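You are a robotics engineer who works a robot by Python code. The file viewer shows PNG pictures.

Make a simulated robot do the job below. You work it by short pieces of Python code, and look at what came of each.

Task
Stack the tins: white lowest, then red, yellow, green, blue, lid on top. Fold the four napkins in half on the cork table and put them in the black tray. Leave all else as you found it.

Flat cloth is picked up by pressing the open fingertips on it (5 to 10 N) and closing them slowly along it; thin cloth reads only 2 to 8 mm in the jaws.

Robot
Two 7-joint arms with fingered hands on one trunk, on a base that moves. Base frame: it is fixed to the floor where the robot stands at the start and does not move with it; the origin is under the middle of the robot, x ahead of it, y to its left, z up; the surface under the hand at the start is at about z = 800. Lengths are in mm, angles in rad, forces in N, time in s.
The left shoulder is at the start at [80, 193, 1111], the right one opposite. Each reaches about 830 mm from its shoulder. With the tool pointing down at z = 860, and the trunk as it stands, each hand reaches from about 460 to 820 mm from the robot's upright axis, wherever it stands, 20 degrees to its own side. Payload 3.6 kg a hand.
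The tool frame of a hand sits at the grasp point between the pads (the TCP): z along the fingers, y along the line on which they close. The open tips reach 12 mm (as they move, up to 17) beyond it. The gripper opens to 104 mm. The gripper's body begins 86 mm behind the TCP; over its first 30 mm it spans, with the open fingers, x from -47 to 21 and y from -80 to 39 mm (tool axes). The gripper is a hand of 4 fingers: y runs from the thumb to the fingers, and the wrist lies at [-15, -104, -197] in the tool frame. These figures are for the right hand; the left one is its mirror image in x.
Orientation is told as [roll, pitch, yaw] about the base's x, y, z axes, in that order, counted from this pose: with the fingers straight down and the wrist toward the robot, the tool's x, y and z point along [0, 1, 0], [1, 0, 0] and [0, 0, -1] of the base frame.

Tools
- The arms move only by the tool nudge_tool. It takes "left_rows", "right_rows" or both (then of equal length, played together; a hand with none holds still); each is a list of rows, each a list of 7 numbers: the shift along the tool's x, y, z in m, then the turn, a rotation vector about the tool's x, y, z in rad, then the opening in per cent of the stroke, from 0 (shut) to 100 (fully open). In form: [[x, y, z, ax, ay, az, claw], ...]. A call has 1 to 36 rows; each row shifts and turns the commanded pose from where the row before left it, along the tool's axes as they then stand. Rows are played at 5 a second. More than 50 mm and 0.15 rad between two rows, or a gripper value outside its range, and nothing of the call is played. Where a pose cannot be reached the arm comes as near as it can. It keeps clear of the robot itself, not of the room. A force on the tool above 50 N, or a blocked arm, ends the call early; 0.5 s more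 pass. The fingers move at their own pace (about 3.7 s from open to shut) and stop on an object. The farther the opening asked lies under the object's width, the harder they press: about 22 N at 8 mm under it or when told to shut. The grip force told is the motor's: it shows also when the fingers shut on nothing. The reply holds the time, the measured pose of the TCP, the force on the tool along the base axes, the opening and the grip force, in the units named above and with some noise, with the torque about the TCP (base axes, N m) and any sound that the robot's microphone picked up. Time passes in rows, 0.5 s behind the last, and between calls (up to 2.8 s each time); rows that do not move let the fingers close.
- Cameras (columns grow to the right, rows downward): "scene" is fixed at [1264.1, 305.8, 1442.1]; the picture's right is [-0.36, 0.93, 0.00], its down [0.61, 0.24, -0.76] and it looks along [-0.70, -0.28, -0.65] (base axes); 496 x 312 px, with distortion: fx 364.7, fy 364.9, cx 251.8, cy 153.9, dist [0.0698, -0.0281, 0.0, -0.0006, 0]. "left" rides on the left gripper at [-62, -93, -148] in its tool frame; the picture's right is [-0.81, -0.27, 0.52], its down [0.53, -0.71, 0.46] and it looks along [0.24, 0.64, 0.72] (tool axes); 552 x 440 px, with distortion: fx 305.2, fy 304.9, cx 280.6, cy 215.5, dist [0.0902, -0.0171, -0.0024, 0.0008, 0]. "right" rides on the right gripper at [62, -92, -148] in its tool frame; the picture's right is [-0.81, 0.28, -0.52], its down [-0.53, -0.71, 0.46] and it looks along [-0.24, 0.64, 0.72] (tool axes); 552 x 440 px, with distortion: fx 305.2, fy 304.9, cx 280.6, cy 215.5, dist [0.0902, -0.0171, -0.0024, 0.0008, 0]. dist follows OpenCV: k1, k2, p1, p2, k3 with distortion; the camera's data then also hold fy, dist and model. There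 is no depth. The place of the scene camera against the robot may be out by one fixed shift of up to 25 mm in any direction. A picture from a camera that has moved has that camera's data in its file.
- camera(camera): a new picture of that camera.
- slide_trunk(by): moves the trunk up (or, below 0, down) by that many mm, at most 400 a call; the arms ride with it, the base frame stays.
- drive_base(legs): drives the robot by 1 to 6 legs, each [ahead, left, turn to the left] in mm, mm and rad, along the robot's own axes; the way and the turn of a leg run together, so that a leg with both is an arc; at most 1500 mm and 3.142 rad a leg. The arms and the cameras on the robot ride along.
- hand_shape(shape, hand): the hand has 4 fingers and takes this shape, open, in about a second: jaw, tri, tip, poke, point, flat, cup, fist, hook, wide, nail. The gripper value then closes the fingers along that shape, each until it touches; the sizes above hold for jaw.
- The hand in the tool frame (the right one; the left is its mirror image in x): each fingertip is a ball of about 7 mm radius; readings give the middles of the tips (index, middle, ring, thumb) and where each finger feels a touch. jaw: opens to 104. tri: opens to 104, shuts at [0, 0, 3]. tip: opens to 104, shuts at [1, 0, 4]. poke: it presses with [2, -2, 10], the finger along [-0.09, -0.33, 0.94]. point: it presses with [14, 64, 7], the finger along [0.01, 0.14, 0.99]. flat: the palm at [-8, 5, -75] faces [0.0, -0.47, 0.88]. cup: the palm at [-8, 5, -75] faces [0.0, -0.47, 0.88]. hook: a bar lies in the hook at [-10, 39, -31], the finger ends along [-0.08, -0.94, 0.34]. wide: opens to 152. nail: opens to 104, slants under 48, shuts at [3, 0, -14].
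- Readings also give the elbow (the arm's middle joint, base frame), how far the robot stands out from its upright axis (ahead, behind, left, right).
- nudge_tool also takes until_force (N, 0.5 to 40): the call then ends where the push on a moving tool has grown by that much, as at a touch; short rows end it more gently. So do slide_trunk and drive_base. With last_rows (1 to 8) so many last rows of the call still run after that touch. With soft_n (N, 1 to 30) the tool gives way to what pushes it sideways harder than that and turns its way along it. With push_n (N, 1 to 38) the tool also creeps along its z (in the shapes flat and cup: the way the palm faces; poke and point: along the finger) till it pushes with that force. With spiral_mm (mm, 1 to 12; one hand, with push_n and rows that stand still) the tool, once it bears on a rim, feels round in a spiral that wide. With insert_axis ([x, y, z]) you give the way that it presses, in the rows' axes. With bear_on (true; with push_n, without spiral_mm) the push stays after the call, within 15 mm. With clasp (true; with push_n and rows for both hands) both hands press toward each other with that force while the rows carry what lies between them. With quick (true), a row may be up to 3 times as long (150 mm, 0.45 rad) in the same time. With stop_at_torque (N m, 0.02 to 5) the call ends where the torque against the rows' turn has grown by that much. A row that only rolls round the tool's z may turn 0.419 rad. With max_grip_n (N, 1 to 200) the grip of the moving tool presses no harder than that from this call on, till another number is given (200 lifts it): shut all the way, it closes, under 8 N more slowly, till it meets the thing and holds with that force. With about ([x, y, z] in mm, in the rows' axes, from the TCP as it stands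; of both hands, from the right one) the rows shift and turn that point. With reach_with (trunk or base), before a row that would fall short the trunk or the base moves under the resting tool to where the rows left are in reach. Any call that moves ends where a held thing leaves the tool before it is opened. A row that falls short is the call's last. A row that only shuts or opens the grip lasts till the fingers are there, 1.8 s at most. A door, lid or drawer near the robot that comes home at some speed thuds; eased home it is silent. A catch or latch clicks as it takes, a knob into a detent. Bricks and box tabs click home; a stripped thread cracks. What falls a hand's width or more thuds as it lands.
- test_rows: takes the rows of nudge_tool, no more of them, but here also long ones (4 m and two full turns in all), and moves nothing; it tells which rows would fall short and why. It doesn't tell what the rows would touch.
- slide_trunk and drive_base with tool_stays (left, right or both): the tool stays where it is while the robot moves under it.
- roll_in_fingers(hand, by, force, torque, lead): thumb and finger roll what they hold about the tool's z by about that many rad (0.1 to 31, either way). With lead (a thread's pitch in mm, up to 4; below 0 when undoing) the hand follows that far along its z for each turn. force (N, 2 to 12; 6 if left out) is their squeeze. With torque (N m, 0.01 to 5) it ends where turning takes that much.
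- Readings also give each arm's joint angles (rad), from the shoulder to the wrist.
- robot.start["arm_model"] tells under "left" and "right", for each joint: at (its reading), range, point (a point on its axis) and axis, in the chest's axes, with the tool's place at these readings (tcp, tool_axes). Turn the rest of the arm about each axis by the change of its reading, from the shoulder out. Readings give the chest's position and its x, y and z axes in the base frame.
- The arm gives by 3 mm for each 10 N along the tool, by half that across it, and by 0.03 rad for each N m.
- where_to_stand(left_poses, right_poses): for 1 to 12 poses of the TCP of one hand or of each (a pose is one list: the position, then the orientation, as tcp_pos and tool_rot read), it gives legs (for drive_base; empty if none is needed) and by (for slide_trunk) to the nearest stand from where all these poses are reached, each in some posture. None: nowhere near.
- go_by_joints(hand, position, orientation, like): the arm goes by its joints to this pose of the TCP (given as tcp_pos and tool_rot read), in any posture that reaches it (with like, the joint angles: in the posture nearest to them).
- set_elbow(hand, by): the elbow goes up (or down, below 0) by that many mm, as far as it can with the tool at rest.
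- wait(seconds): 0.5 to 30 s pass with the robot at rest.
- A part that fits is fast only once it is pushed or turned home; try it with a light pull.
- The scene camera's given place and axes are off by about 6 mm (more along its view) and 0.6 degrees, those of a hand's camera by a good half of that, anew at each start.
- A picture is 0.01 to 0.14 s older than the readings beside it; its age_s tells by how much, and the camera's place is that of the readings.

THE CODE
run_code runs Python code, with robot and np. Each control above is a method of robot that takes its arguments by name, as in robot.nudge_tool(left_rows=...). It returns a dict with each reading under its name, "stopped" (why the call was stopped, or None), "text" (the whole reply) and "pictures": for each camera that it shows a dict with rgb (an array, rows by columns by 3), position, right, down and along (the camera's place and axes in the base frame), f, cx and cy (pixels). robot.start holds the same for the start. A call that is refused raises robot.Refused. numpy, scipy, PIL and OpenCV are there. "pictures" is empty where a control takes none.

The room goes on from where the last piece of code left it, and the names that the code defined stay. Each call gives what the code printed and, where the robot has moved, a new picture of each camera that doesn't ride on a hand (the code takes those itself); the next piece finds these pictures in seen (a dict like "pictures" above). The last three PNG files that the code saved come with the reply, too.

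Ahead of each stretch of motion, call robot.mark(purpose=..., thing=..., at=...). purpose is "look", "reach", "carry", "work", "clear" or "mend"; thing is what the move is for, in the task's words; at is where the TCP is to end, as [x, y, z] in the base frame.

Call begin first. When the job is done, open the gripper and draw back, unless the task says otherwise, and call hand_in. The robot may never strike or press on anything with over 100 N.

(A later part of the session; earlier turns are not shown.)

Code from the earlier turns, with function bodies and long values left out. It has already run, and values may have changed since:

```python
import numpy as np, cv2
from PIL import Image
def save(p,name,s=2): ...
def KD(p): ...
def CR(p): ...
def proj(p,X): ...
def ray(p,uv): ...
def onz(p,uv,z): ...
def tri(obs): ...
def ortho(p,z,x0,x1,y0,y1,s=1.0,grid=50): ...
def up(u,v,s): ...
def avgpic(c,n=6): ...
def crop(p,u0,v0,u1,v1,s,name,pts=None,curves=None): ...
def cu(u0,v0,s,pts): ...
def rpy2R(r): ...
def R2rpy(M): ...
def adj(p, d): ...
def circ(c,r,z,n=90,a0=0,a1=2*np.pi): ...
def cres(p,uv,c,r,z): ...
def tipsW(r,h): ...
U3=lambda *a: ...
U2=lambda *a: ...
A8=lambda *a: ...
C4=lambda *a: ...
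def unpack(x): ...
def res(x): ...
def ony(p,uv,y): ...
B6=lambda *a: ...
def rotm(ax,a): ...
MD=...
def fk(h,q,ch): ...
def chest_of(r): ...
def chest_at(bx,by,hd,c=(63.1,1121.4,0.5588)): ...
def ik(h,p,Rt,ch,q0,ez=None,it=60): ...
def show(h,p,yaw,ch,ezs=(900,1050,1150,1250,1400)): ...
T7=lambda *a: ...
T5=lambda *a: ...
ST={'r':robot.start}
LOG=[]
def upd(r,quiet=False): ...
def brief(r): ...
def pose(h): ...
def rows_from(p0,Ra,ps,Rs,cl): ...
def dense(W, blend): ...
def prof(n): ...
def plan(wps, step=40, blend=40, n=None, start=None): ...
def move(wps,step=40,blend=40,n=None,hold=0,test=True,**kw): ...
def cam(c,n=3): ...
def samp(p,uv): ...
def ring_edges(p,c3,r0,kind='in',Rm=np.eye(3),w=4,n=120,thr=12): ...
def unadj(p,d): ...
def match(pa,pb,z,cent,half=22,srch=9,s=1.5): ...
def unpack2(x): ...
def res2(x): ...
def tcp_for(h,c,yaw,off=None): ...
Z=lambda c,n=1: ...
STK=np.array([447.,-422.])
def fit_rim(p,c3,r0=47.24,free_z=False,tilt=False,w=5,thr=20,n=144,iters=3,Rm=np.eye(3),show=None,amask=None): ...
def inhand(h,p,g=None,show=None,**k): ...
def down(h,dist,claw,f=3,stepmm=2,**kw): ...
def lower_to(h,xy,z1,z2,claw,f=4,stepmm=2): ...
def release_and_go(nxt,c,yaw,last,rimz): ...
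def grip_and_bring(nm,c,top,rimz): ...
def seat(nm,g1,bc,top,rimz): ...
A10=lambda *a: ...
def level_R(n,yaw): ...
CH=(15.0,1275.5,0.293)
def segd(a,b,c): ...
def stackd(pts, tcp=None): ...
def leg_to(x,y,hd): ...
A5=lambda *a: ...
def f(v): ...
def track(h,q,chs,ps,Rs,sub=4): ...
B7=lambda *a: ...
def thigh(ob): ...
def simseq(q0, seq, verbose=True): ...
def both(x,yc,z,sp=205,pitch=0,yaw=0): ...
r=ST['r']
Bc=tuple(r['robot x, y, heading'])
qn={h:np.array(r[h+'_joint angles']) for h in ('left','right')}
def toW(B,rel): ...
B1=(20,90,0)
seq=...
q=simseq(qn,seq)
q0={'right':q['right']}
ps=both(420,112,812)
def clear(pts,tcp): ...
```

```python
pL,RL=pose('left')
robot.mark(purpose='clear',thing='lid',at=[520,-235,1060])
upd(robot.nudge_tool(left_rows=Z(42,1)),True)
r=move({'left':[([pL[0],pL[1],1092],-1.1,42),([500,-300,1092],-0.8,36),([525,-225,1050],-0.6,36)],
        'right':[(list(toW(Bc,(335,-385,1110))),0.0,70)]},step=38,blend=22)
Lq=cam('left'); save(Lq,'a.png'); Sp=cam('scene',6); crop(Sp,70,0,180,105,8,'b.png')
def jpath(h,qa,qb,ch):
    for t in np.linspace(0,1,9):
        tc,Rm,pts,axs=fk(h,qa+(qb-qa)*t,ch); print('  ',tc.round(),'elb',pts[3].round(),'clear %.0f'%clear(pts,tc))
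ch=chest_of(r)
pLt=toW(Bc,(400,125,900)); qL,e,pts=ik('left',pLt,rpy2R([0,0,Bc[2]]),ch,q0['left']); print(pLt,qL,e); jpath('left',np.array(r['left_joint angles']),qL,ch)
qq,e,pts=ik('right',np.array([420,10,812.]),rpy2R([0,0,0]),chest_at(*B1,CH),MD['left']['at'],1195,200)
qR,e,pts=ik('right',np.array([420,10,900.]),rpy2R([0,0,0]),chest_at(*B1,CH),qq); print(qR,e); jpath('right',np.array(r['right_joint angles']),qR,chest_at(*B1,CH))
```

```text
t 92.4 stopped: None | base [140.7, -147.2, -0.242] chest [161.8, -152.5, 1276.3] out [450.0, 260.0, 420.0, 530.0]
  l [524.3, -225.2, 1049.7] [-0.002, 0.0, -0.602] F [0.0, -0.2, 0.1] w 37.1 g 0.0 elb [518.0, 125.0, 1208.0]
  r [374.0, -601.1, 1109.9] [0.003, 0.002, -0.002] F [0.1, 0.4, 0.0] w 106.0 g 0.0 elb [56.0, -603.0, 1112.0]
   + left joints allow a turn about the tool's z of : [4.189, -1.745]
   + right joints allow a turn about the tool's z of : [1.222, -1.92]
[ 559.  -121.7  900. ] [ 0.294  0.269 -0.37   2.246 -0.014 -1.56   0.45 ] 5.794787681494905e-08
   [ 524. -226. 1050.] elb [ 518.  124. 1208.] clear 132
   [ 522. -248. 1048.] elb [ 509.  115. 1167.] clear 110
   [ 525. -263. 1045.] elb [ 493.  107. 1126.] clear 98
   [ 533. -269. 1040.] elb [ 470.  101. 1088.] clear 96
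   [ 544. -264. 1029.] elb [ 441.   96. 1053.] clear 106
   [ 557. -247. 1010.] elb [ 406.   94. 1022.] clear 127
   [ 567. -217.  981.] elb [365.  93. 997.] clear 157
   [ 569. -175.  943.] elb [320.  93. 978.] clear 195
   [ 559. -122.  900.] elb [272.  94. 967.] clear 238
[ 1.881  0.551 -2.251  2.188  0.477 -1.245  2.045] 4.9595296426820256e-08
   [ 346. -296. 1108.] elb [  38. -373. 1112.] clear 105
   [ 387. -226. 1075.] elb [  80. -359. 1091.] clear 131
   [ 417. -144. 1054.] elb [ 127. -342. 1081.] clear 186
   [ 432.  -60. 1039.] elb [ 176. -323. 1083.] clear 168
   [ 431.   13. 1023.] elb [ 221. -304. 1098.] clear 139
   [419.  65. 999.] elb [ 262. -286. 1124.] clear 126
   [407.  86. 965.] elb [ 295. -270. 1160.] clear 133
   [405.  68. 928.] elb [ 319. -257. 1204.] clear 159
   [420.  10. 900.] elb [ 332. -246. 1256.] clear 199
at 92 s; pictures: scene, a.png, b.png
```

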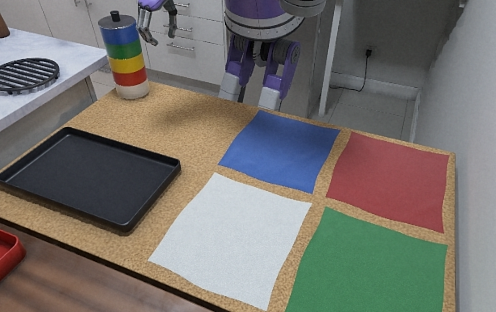

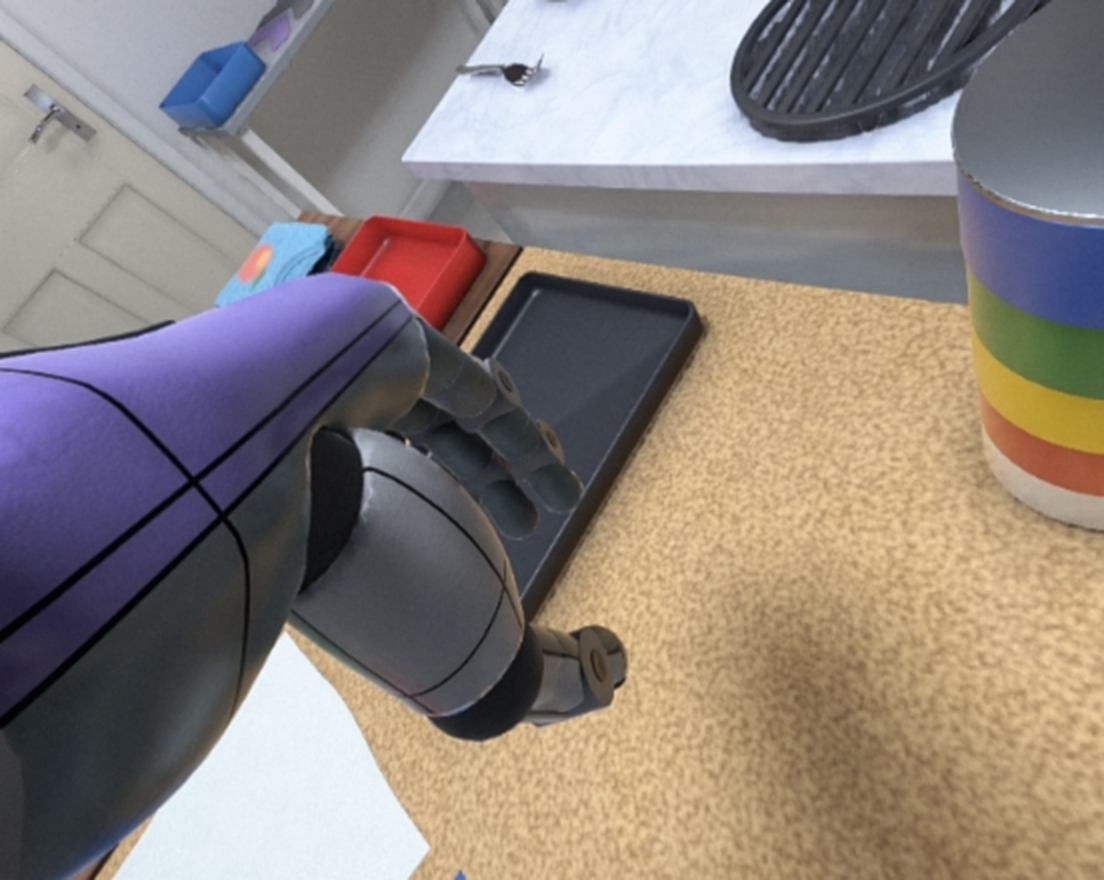

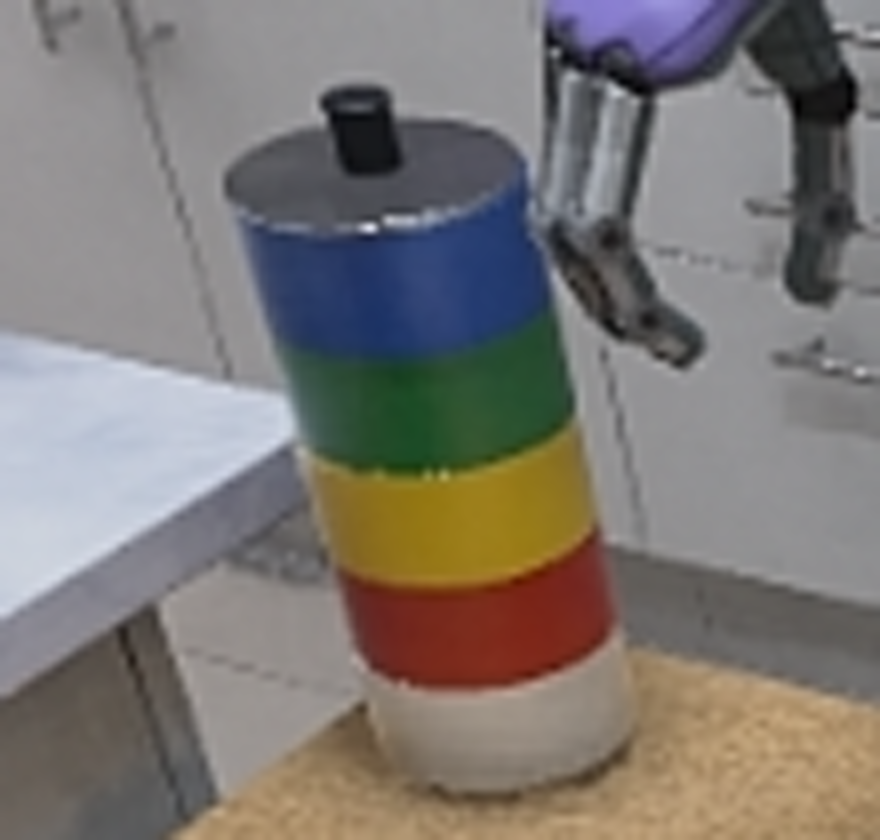

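```python
robot.mark(purpose='reach',thing='blue napkin',at=[420,215,812])
r=upd(robot.go_by_joints(hand='left',position=[float(v) for v in pLt],orientation=[0,0,Bc[2]],like=[float(v) for v in qL]))
upd(robot.hand_shape(shape='jaw',hand='right'),True)
r=upd(robot.drive_base(legs=[leg_to(25,90,0)]))
ch=chest_of(r)
qR,e,pts=ik('right',np.array([420,-55,915.]),rpy2R([0,0,0]),ch,qq); print(qR,e); jpath('right',np.array(r['right_joint angles']),qR,ch)
Lq=cam('left');Rq=cam('right'); save(Lq,'a.png');save(Rq,'b.png')
```

```text
t 95.2 stopped: None | base [140.7, -147.2, -0.242] chest [161.5, -152.4, 1276.9] out [460.0, 260.0, 330.0, 530.0]
  l [558.9, -121.8, 900.7] [-0.004, -0.004, -0.243] F [-0.1, -0.1, -0.1] w 37.1 g 0.1 elb [272.0, 96.0, 968.0]
  r [374.1, -601.2, 1110.1] [0.003, 0.002, -0.002] F [-0.3, 0.3, -0.1] w 106.0 g 0.0 elb [56.0, -603.0, 1113.0]
t 99.2 stopped: None | base [28.2, 91.7, -0.001] chest [46.0, 91.0, 1276.8] out [460.0, 260.0, 330.0, 530.0]
  l [425.0, 214.8, 900.1] [-0.003, -0.004, -0.005] F [-0.1, 0.1, 0.2] w 37.1 g 0.0 elb [94.0, 358.0, 968.0]
  r [358.6, -294.9, 1109.9] [0.003, 0.002, 0.237] F [0.1, 0.2, 0.1] w 96.9 g 0.0 elb [50.0, -372.0, 1113.0]
[ 1.978  0.78  -2.369  2.304  0.396 -1.155  1.98 ] 8.674439444272578e-06
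   [ 359. -295. 1110.] elb [  50. -371. 1113.] clear 101
   [ 402. -225. 1084.] elb [  95. -362. 1100.] clear 131
   [ 433. -148. 1066.] elb [ 141. -351. 1097.] clear 186
   [ 447.  -75. 1051.] elb [ 186. -339. 1106.] clear 160
   [ 447.  -15. 1032.] elb [ 226. -328. 1125.] clear 136
   [ 439.   22. 1006.] elb [ 259. -318. 1154.] clear 129
   [428.  30. 973.] elb [ 283. -311. 1190.] clear 140
   [421.   4. 940.] elb [ 298. -307. 1232.] clear 167
   [420. -55. 915.] elb [ 303. -306. 1279.] clear 206
at 100 s; pictures: scene, a.png, b.png
```

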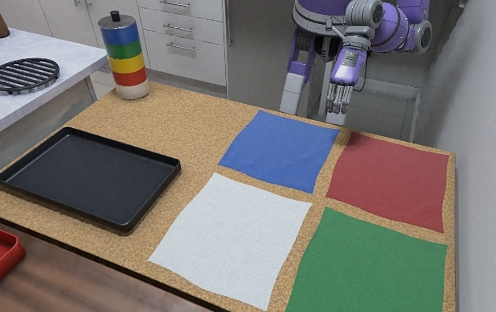

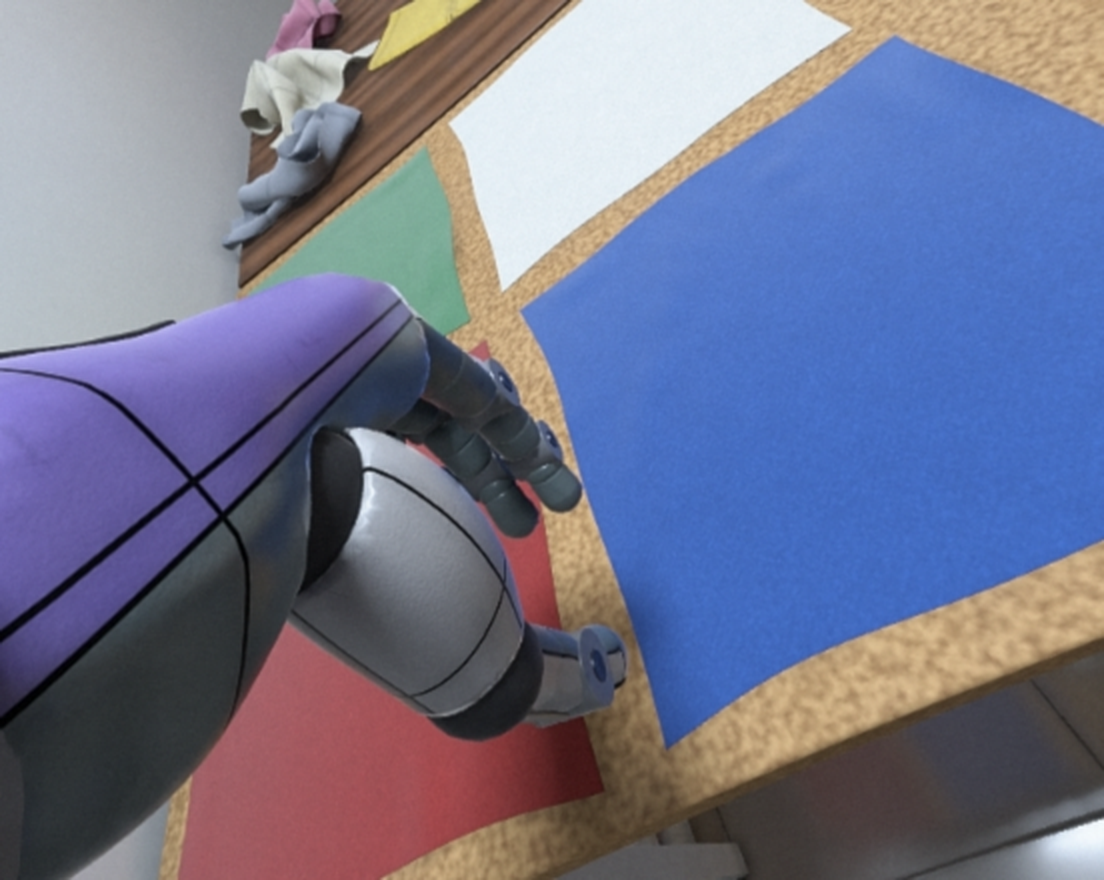

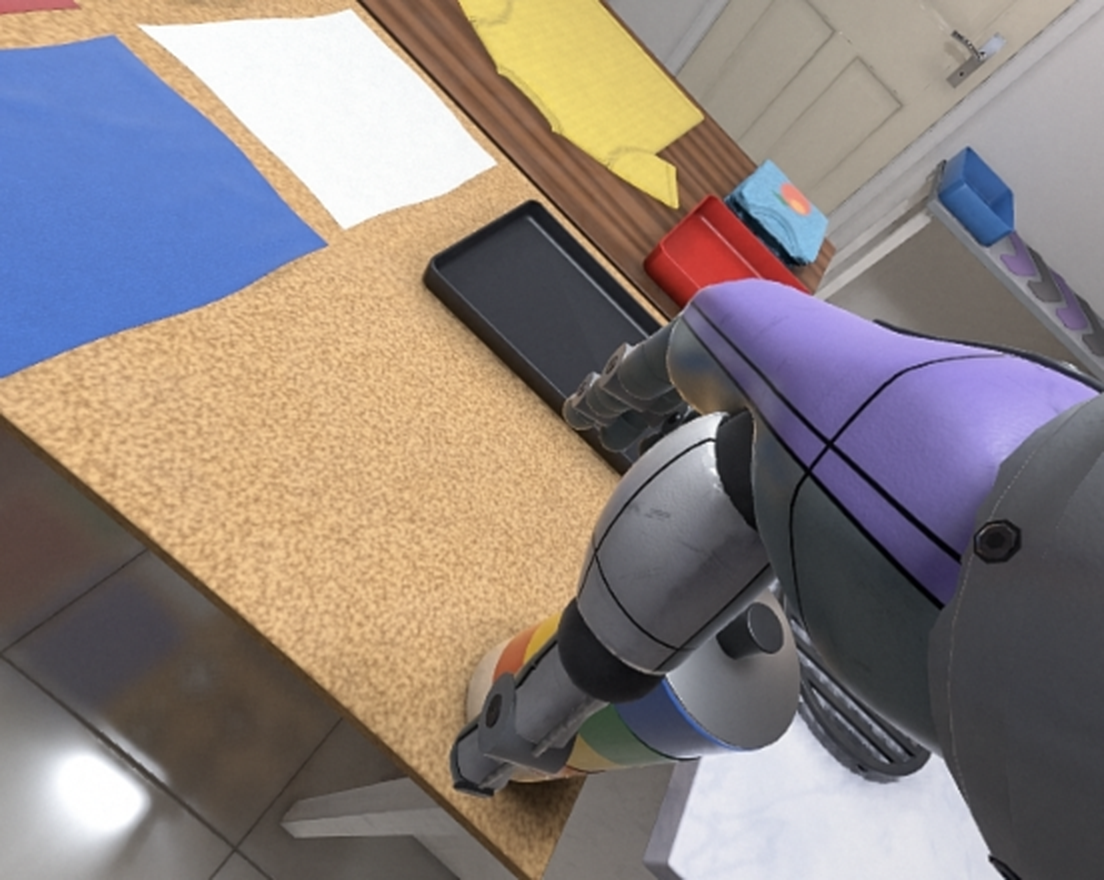

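```python
robot.mark(purpose='reach',thing='blue napkin',at=[420,14,812])
r=upd(robot.go_by_joints(hand='right',position=[420,-55,915],orientation=[0,0,0],like=[float(v) for v in qR]))
Lq=cam('left');Rq=cam('right')
def ortho2(ps,z,x0,x1,y0,y1,s,name):
    Image.fromarray(np.concatenate([ortho(p,z,x0,x1,y0,y1,s) for p in ps],1)).save(name)
ortho2([Lq,Rq],801,350,700,-60,280,2.2,'a.png')
print('wall',onz(Lq,U2((238,290),(247,150)),800))
```

```text
t 105.4 stopped: None | base [28.1, 91.8, -0.001] chest [45.8, 90.6, 1277.1] out [470.0, 260.0, 330.0, 480.0]
  l [424.9, 214.6, 900.0] [-0.003, -0.004, -0.005] F [0.1, 0.1, 0.0] w 37.1 g 0.0 elb [94.0, 358.0, 969.0]
  r [419.7, -55.1, 914.8] [0.003, 0.0, 0.002] F [-0.2, 0.2, 0.2] w 96.9 g 0.1 elb [293.1, -317.0, 1263.0]
wall [[ 997.629  520.208  800.   ]
 [1356.783  520.477  800.   ]]
at 106 s; pictures: scene, a.png
```

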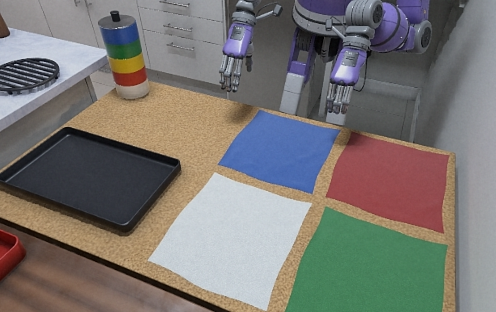

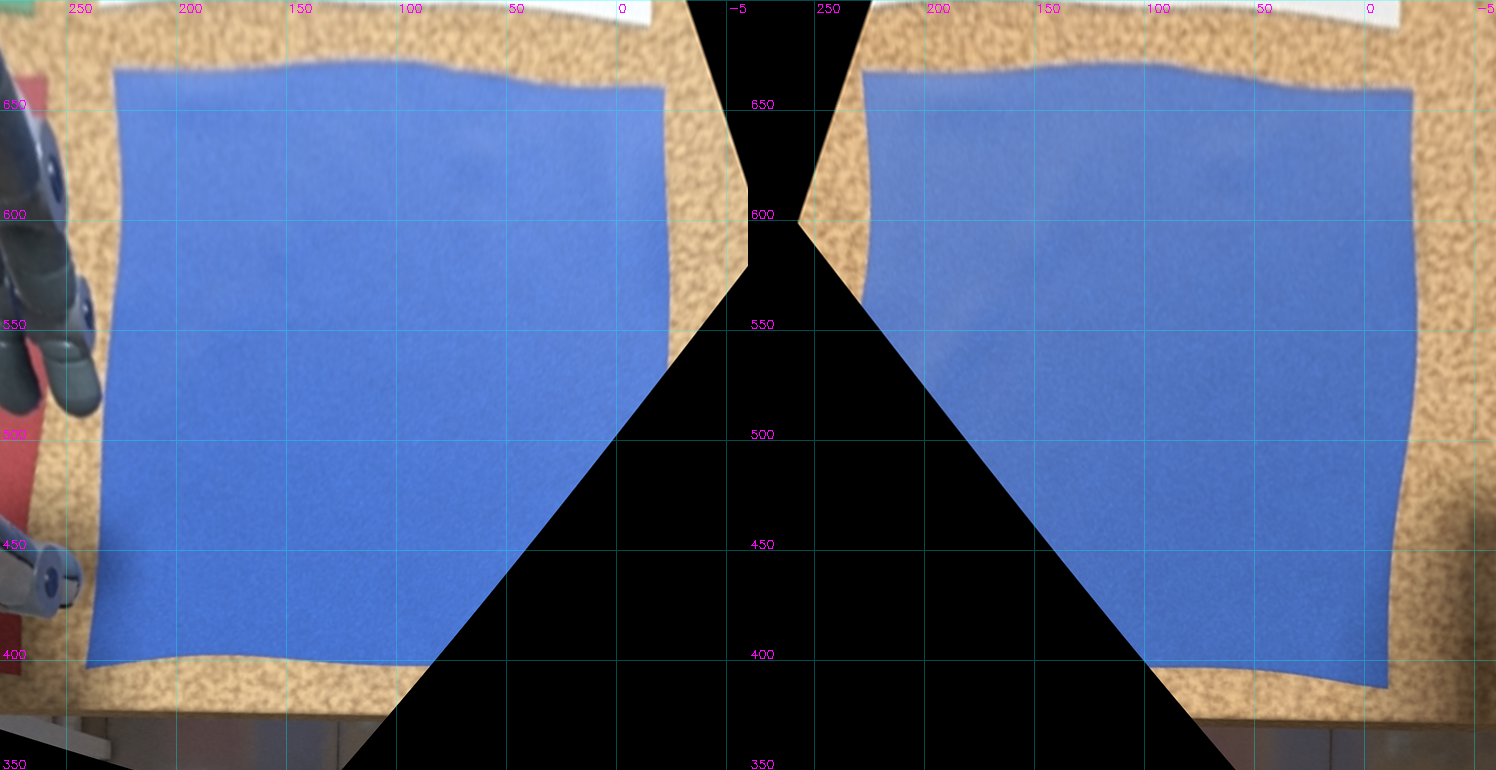

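```python
NY=-0.04
def to_cloth(pl,pr,claw,z=818,yawl=NY,yawr=NY,step=30):
    return move({'left':[([pl[0],pl[1],z+28],[0,-0.015,yawl],claw),([pl[0],pl[1],z],[0,-0.015,yawl],claw)],
                 'right':[([pr[0],pr[1],z+28],[0,-0.015,yawr],claw),([pr[0],pr[1],z],[0,-0.015,yawr],claw)]},step=step,blend=20,n=NN)
def pics(x0,x1,y0,y1,z=802):
    global Lq,Rq,Sp
    Lq=cam('left');Rq=cam('right');Sp=cam('scene',5)
    Image.fromarray(np.concatenate([cv2.resize(p['rgb'],None,fx=1.6,fy=1.6,interpolation=cv2.INTER_CUBIC) for p in (Lq,Rq)],1)).save('a.png')
    uv=proj(Sp,np.array([[x,y,zz] for x in (x0,x1) for y in (y0,y1) for zz in (800,880)])); u0,v0=np.maximum(uv.min(0),0).astype(int); u1,v1=np.minimum(uv.max(0),[496,312]).astype(int)
    crop(Sp,u0,v0,u1,v1,max(2,int(1100/(u1-u0))),'b.png')
    ortho2([Lq,Rq,Sp],z,x0,x1,y0,y1,600/(y1-y0),'c.png')
robot.mark(purpose='reach',thing='blue napkin',at=[431,211,812])
NN=13
r=to_cloth((431,211),(421,18),35); NN=None
print(r['left_fingertips'],r['right_fingertips'])
r=upd(robot.nudge_tool(left_rows=Z(35,5),right_rows=Z(35,5),push_n=7,max_grip_n=200))
print(r['left_fingertips'],r['right_fingertips'])
pics(350,700,-60,280)
```

```text
t 109.4 stopped: None | base [28.1, 91.9, -0.001] chest [46.2, 90.6, 1276.4] out [460.0, 260.0, 340.0, 400.0]
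  l [430.5, 210.7, 818.6] [-0.005, -0.012, -0.04] F [0.1, 0.1, 0.3] w 36.8 g 0.1 elb [70.0, 360.0, 967.0]
  r [421.2, 17.7, 817.9] [0.0, -0.017, -0.042] F [-0.2, 0.0, 0.3] w 36.4 g 0.0 elb [332.0, -234.0, 1172.0]
   + left joints allow a turn about the tool's z of : [4.014, -0.524]
   + right joints allow a turn about the tool's z of : [1.571, -6.283]
[[-6.4, 25.8, 4.4], [11.2, 24.7, 4.6], [27.1, 26.0, 0.1], [-0.3, -25.5, 3.1]] [[6.2, 24.3, 3.6], [-10.9, 25.3, 3.1], [-26.6, 26.2, 0.0], [-0.7, -26.0, 3.2]]
t 110.9 stopped: None | base [28.1, 91.8, -0.001] chest [45.2, 90.4, 1276.4] out [460.0, 260.0, 330.0, 400.0]
  l [430.6, 210.1, 812.7] [-0.007, -0.01, -0.04] F [-0.9, 0.0, 10.0] w 35.3 g 0.0 elb [69.0, 359.0, 967.0]
  r [421.7, 18.2, 812.2] [0.002, -0.014, -0.042] F [-0.4, -0.7, 7.1] w 38.1 g 0.0 elb [331.0, -233.0, 1168.0]
   + left_mean force : [-0.27, 0.2, 4.9]
   + left_touch : [None, None, None, [-2.2, -30.6, 12.0]]
   + right_mean force : [-0.39, -0.18, 4.67]
   + right_touch : [None, None, None, [3.1, -29.8, 11.5]]
   + left joints allow a turn about the tool's z of : [4.014, -0.524]
   + right joints allow a turn about the tool's z of : [1.745, -6.283]
[[-6.4, 25.8, 4.4], [11.2, 24.7, 4.6], [27.1, 26.0, 0.1], [0.7, -26.7, 3.0]] [[6.2, 24.3, 3.6], [-10.9, 25.3, 3.1], [-26.6, 26.2, 0.0], [-1.0, -26.2, 3.0]]
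at 111 s; pictures: scene, a.png, b.png, c.png
```

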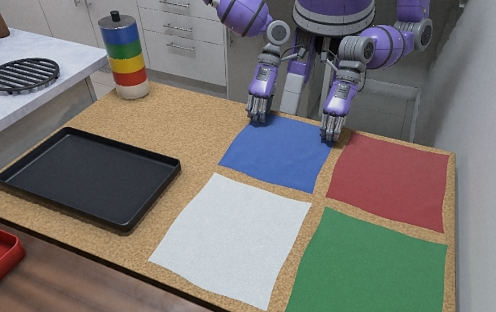

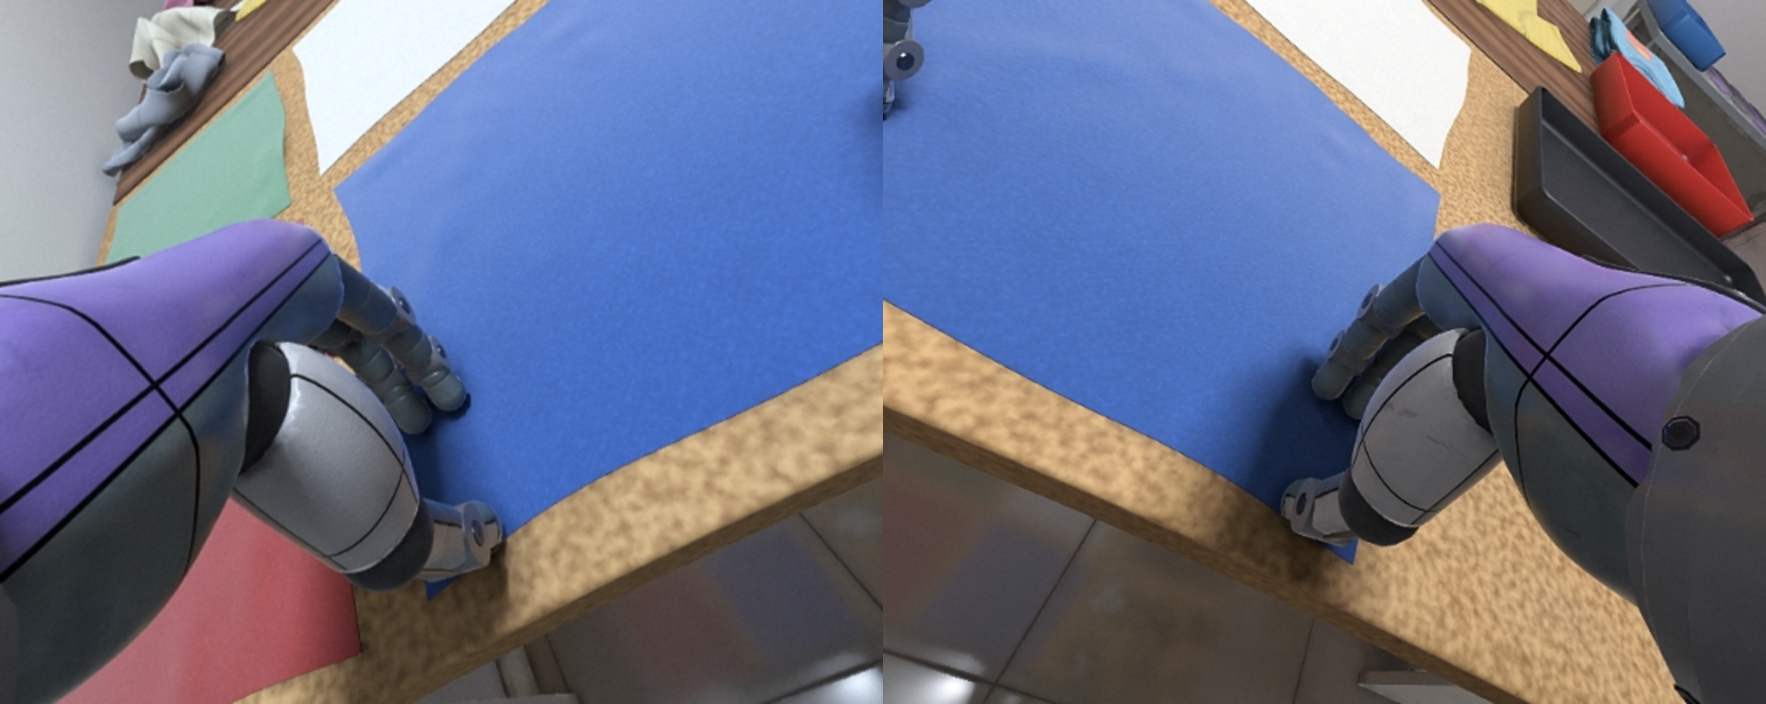

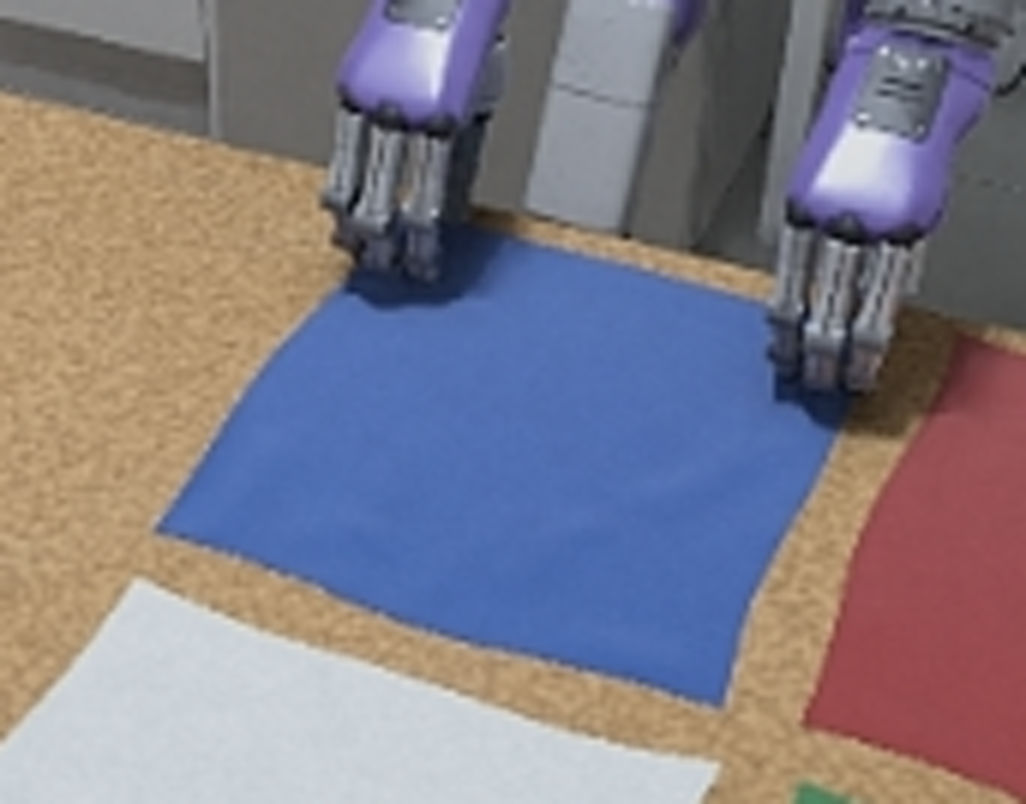

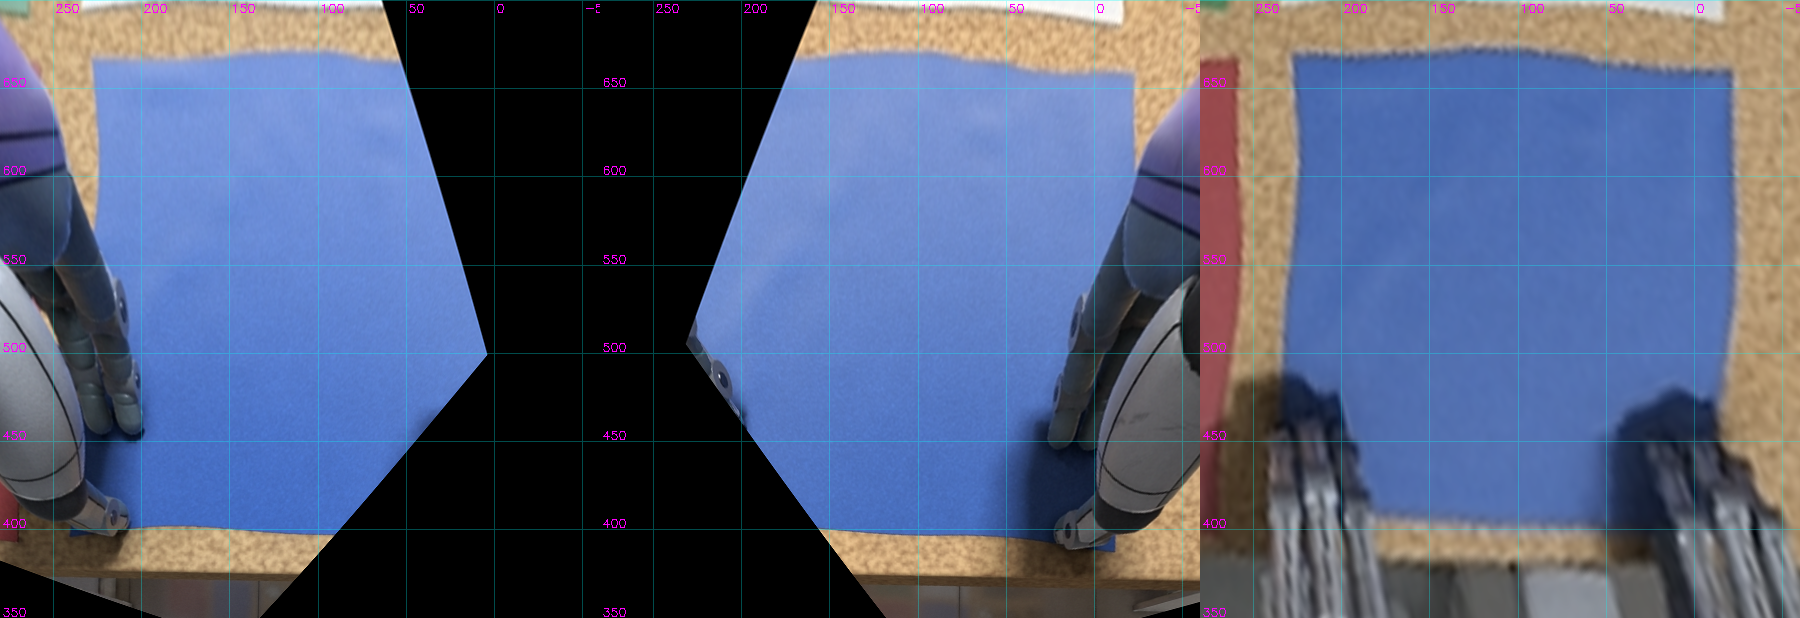

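```python
robot.mark(purpose='work',thing='blue napkin',at=[431,211,812])
rows=[[0,0,0,0.035,0,0,35]]+Z(35,2)
r=upd(robot.nudge_tool(left_rows=rows,right_rows=rows,push_n=7))
rows=[[0,0,0,0,0,0,c] for c in (31,27,23,19,15,11,7,0,0)]
r=upd(robot.nudge_tool(left_rows=rows,right_rows=rows,push_n=7))
print(r['left_fingertips'],r['right_fingertips'])
pics(350,700,-60,280)
```

```text
t 112.0 stopped: None | base [28.2, 91.8, -0.001] chest [45.8, 90.5, 1276.4] out [460.0, 260.0, 330.0, 400.0]
  l [432.0, 210.1, 812.7] [-0.002, 0.012, -0.04] F [0.2, -0.1, 5.7] w 35.3 g 0.1 elb [75.0, 357.0, 966.0]
  r [423.6, 18.3, 811.9] [-0.002, 0.01, -0.044] F [1.6, -0.6, 6.9] w 31.8 g 0.1 elb [332.0, -233.0, 1170.0]
   + left_mean force : [0.09, 0.02, 5.66]
   + right_mean force : [0.86, -0.71, 6.24]
   + right_touch : [[9.2, 24.7, 12.3], None, None, None]
   + left joints allow a turn about the tool's z of : [4.014, -0.524]
   + right joints allow a turn about the tool's z of : [1.745, -6.283]
t 113.5 stopped: stopped in row 3 (right hand): the held thing left the tool; the commanded pose is now the measured one | base [28.1, 91.9, -0.001] chest [46.5, 90.7, 1276.2] out [460.0, 260.0, 330.0, 400.0]
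  l [433.2, 210.3, 811.8] [0.0, 0.009, -0.04] F [0.2, 0.1, 0.5] w 23.4 g 7.7 elb [75.0, 357.0, 966.0]
  r [423.7, 17.7, 812.0] [-0.002, 0.014, -0.044] F [-0.2, -0.1, 0.4] w 17.5 g 14.7 elb [332.0, -234.0, 1171.0]
   + left_mean force : [2.59, -0.46, 4.84]
   + right_mean force : [1.73, -1.16, 6.49]
   + left joints allow a turn about the tool's z of : [4.014, -0.524]
   + right joints allow a turn about the tool's z of : [1.745, -6.283]
   + stopped in row 3 (right hand) : the held thing left the tool; the commanded pose is now the measured one
[[-5.7, 15.2, 3.5], [11.0, 19.7, 2.8], [27.1, 16.8, 0.6], [-1.4, -9.6, 0.0]] [[6.3, 8.9, 1.4], [-10.6, 13.2, 2.5], [-26.8, 13.3, -0.5], [0.9, -1.9, -1.6]]
at 114 s; pictures: scene, a.png, b.png, c.png
```

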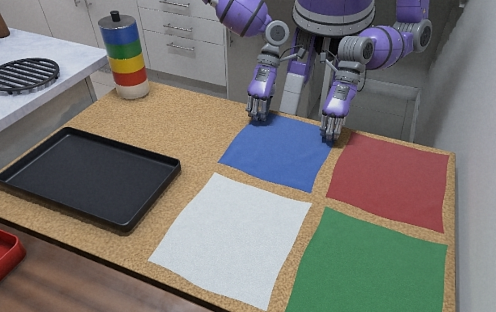

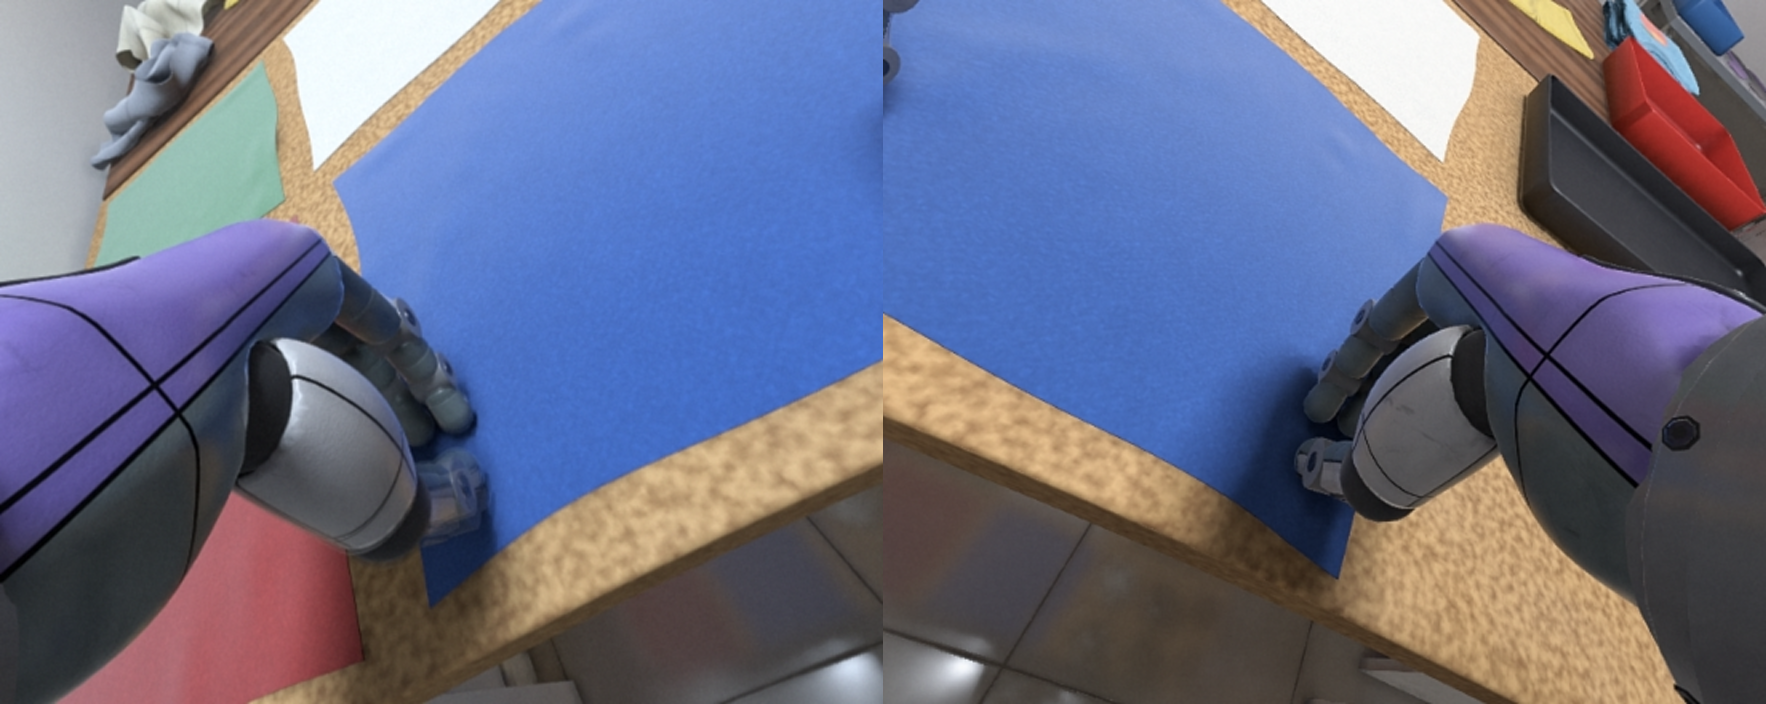

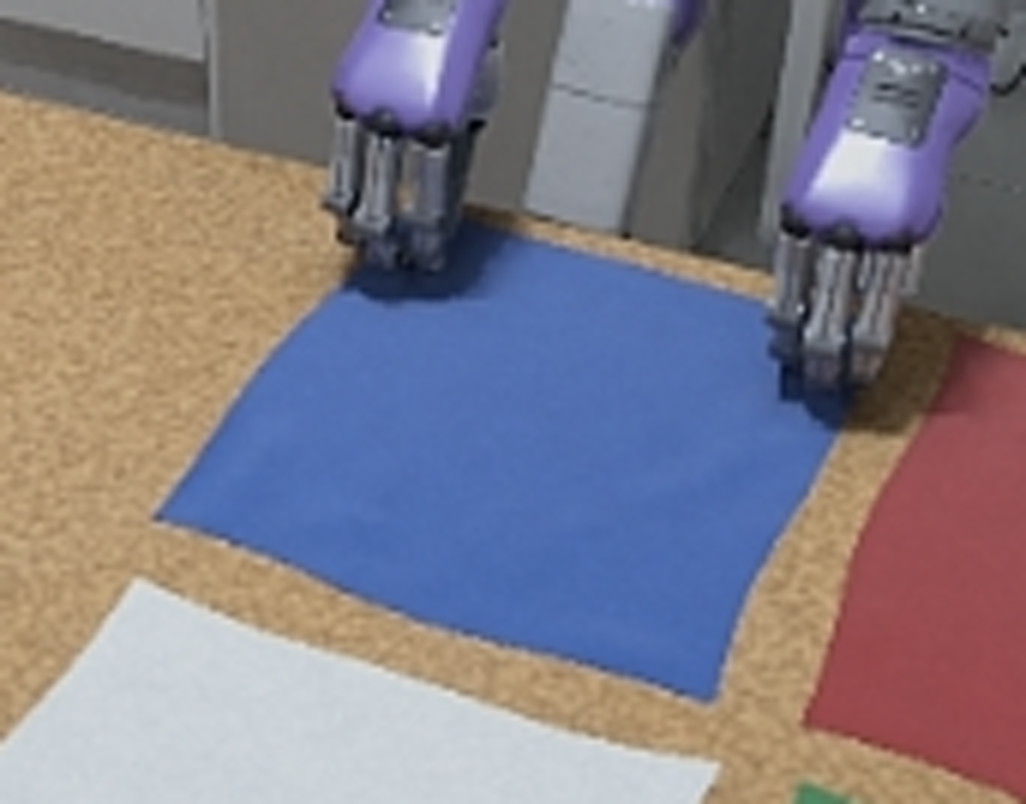

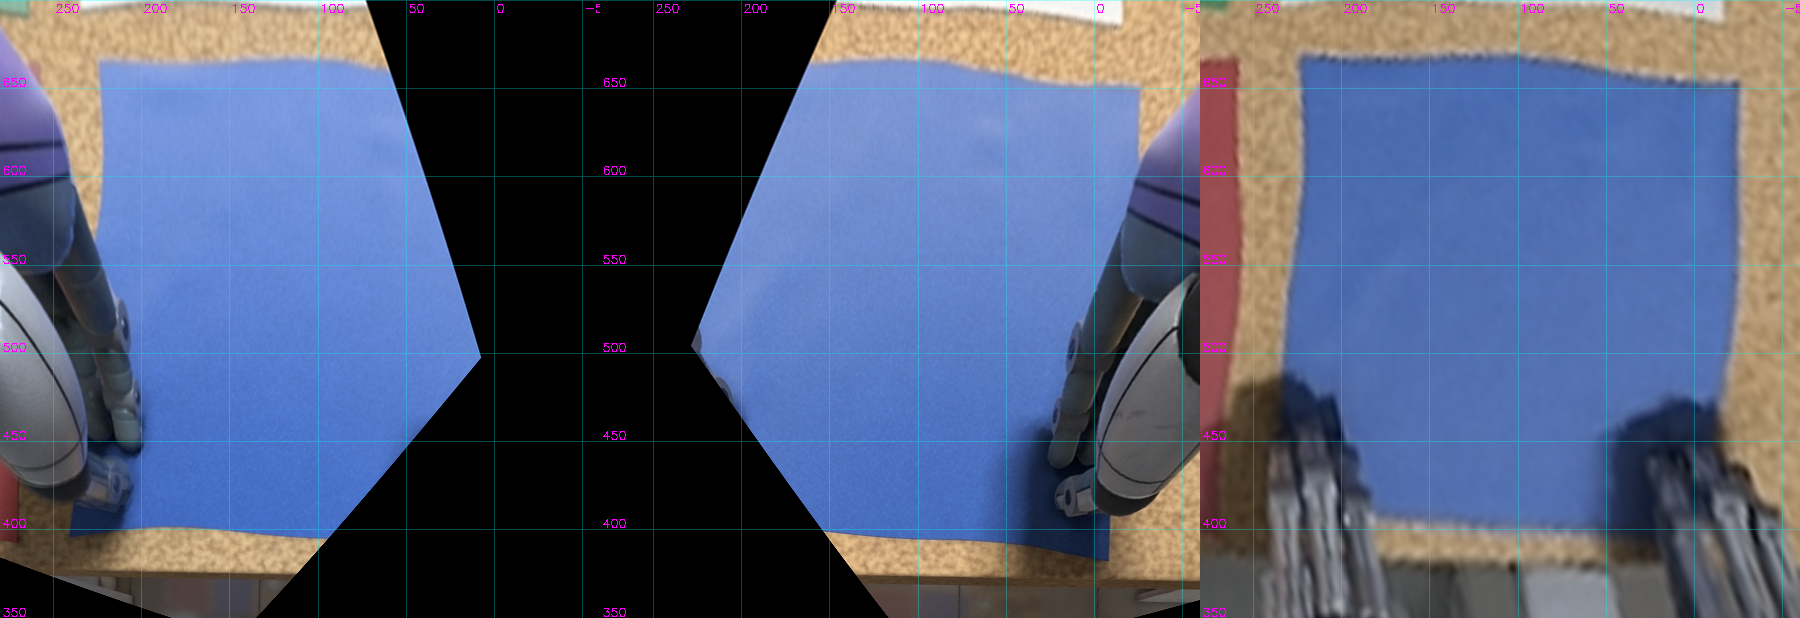

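```python
r=upd(robot.wait(seconds=0.5)); print(r['left_fingertips'],r['right_fingertips'])
Lq=cam('left');Rq=cam('right')
crop(Lq,220,200,350,390,6,'a.png');crop(Rq,220,200,350,390,6,'b.png')
for l in LOG[-5:]: print(l['text'][:300] if False else (l['time_s'],l['left_torque'],l['right_torque'],l['left_ft_force'],l['right_ft_force']))
```

```text
t 114.4 stopped: None | base [28.1, 91.9, -0.001] chest [45.8, 90.7, 1276.4] out [460.0, 260.0, 330.0, 400.0]
  l [432.6, 210.2, 812.7] [-0.002, 0.011, -0.04] F [-0.8, 0.2, 2.6] w 22.8 g 0.0 elb [75.0, 357.0, 966.0]
  r [423.5, 17.4, 812.4] [-0.002, 0.014, -0.044] F [-0.4, 0.1, 1.1] w 24.1 g 0.0 elb [332.0, -234.0, 1171.0]
   + left_mean force : [-0.2, 0.07, 2.07]
   + right_mean force : [-0.66, -0.08, 1.12]
[[-6.7, 18.6, 4.6], [11.5, 18.9, 4.1], [26.7, 18.9, -0.1], [-0.3, -20.4, 2.5]] [[6.5, 19.1, 4.3], [-11.5, 18.2, 3.6], [-27.3, 20.0, 0.9], [-0.9, -19.1, 3.5]]
(109.4, [-0.01, 0.04, 0.0], [-0.01, 0.01, -0.01], [0.1, 0.1, 0.3], [-0.2, 0.0, 0.3])
(110.9, [0.02, 0.31, 0.0], [0.01, 0.19, 0.02], [-0.9, 0.0, 10.0], [-0.4, -0.7, 7.1])
(112.0, [-0.03, -0.09, -0.03], [-0.03, -0.18, -0.05], [0.2, -0.1, 5.7], [1.6, -0.6, 6.9])
(113.5, [0.0, -0.03, 0.0], [0.02, 0.0, 0.0], [0.2, 0.1, 0.5], [-0.2, -0.1, 0.4])
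(114.4, [-0.02, -0.05, 0.0], [-0.01, 0.03, -0.01], [-0.8, 0.2, 2.6], [-0.4, 0.1, 1.1])
at 114 s; pictures: scene, a.png, b.png
```

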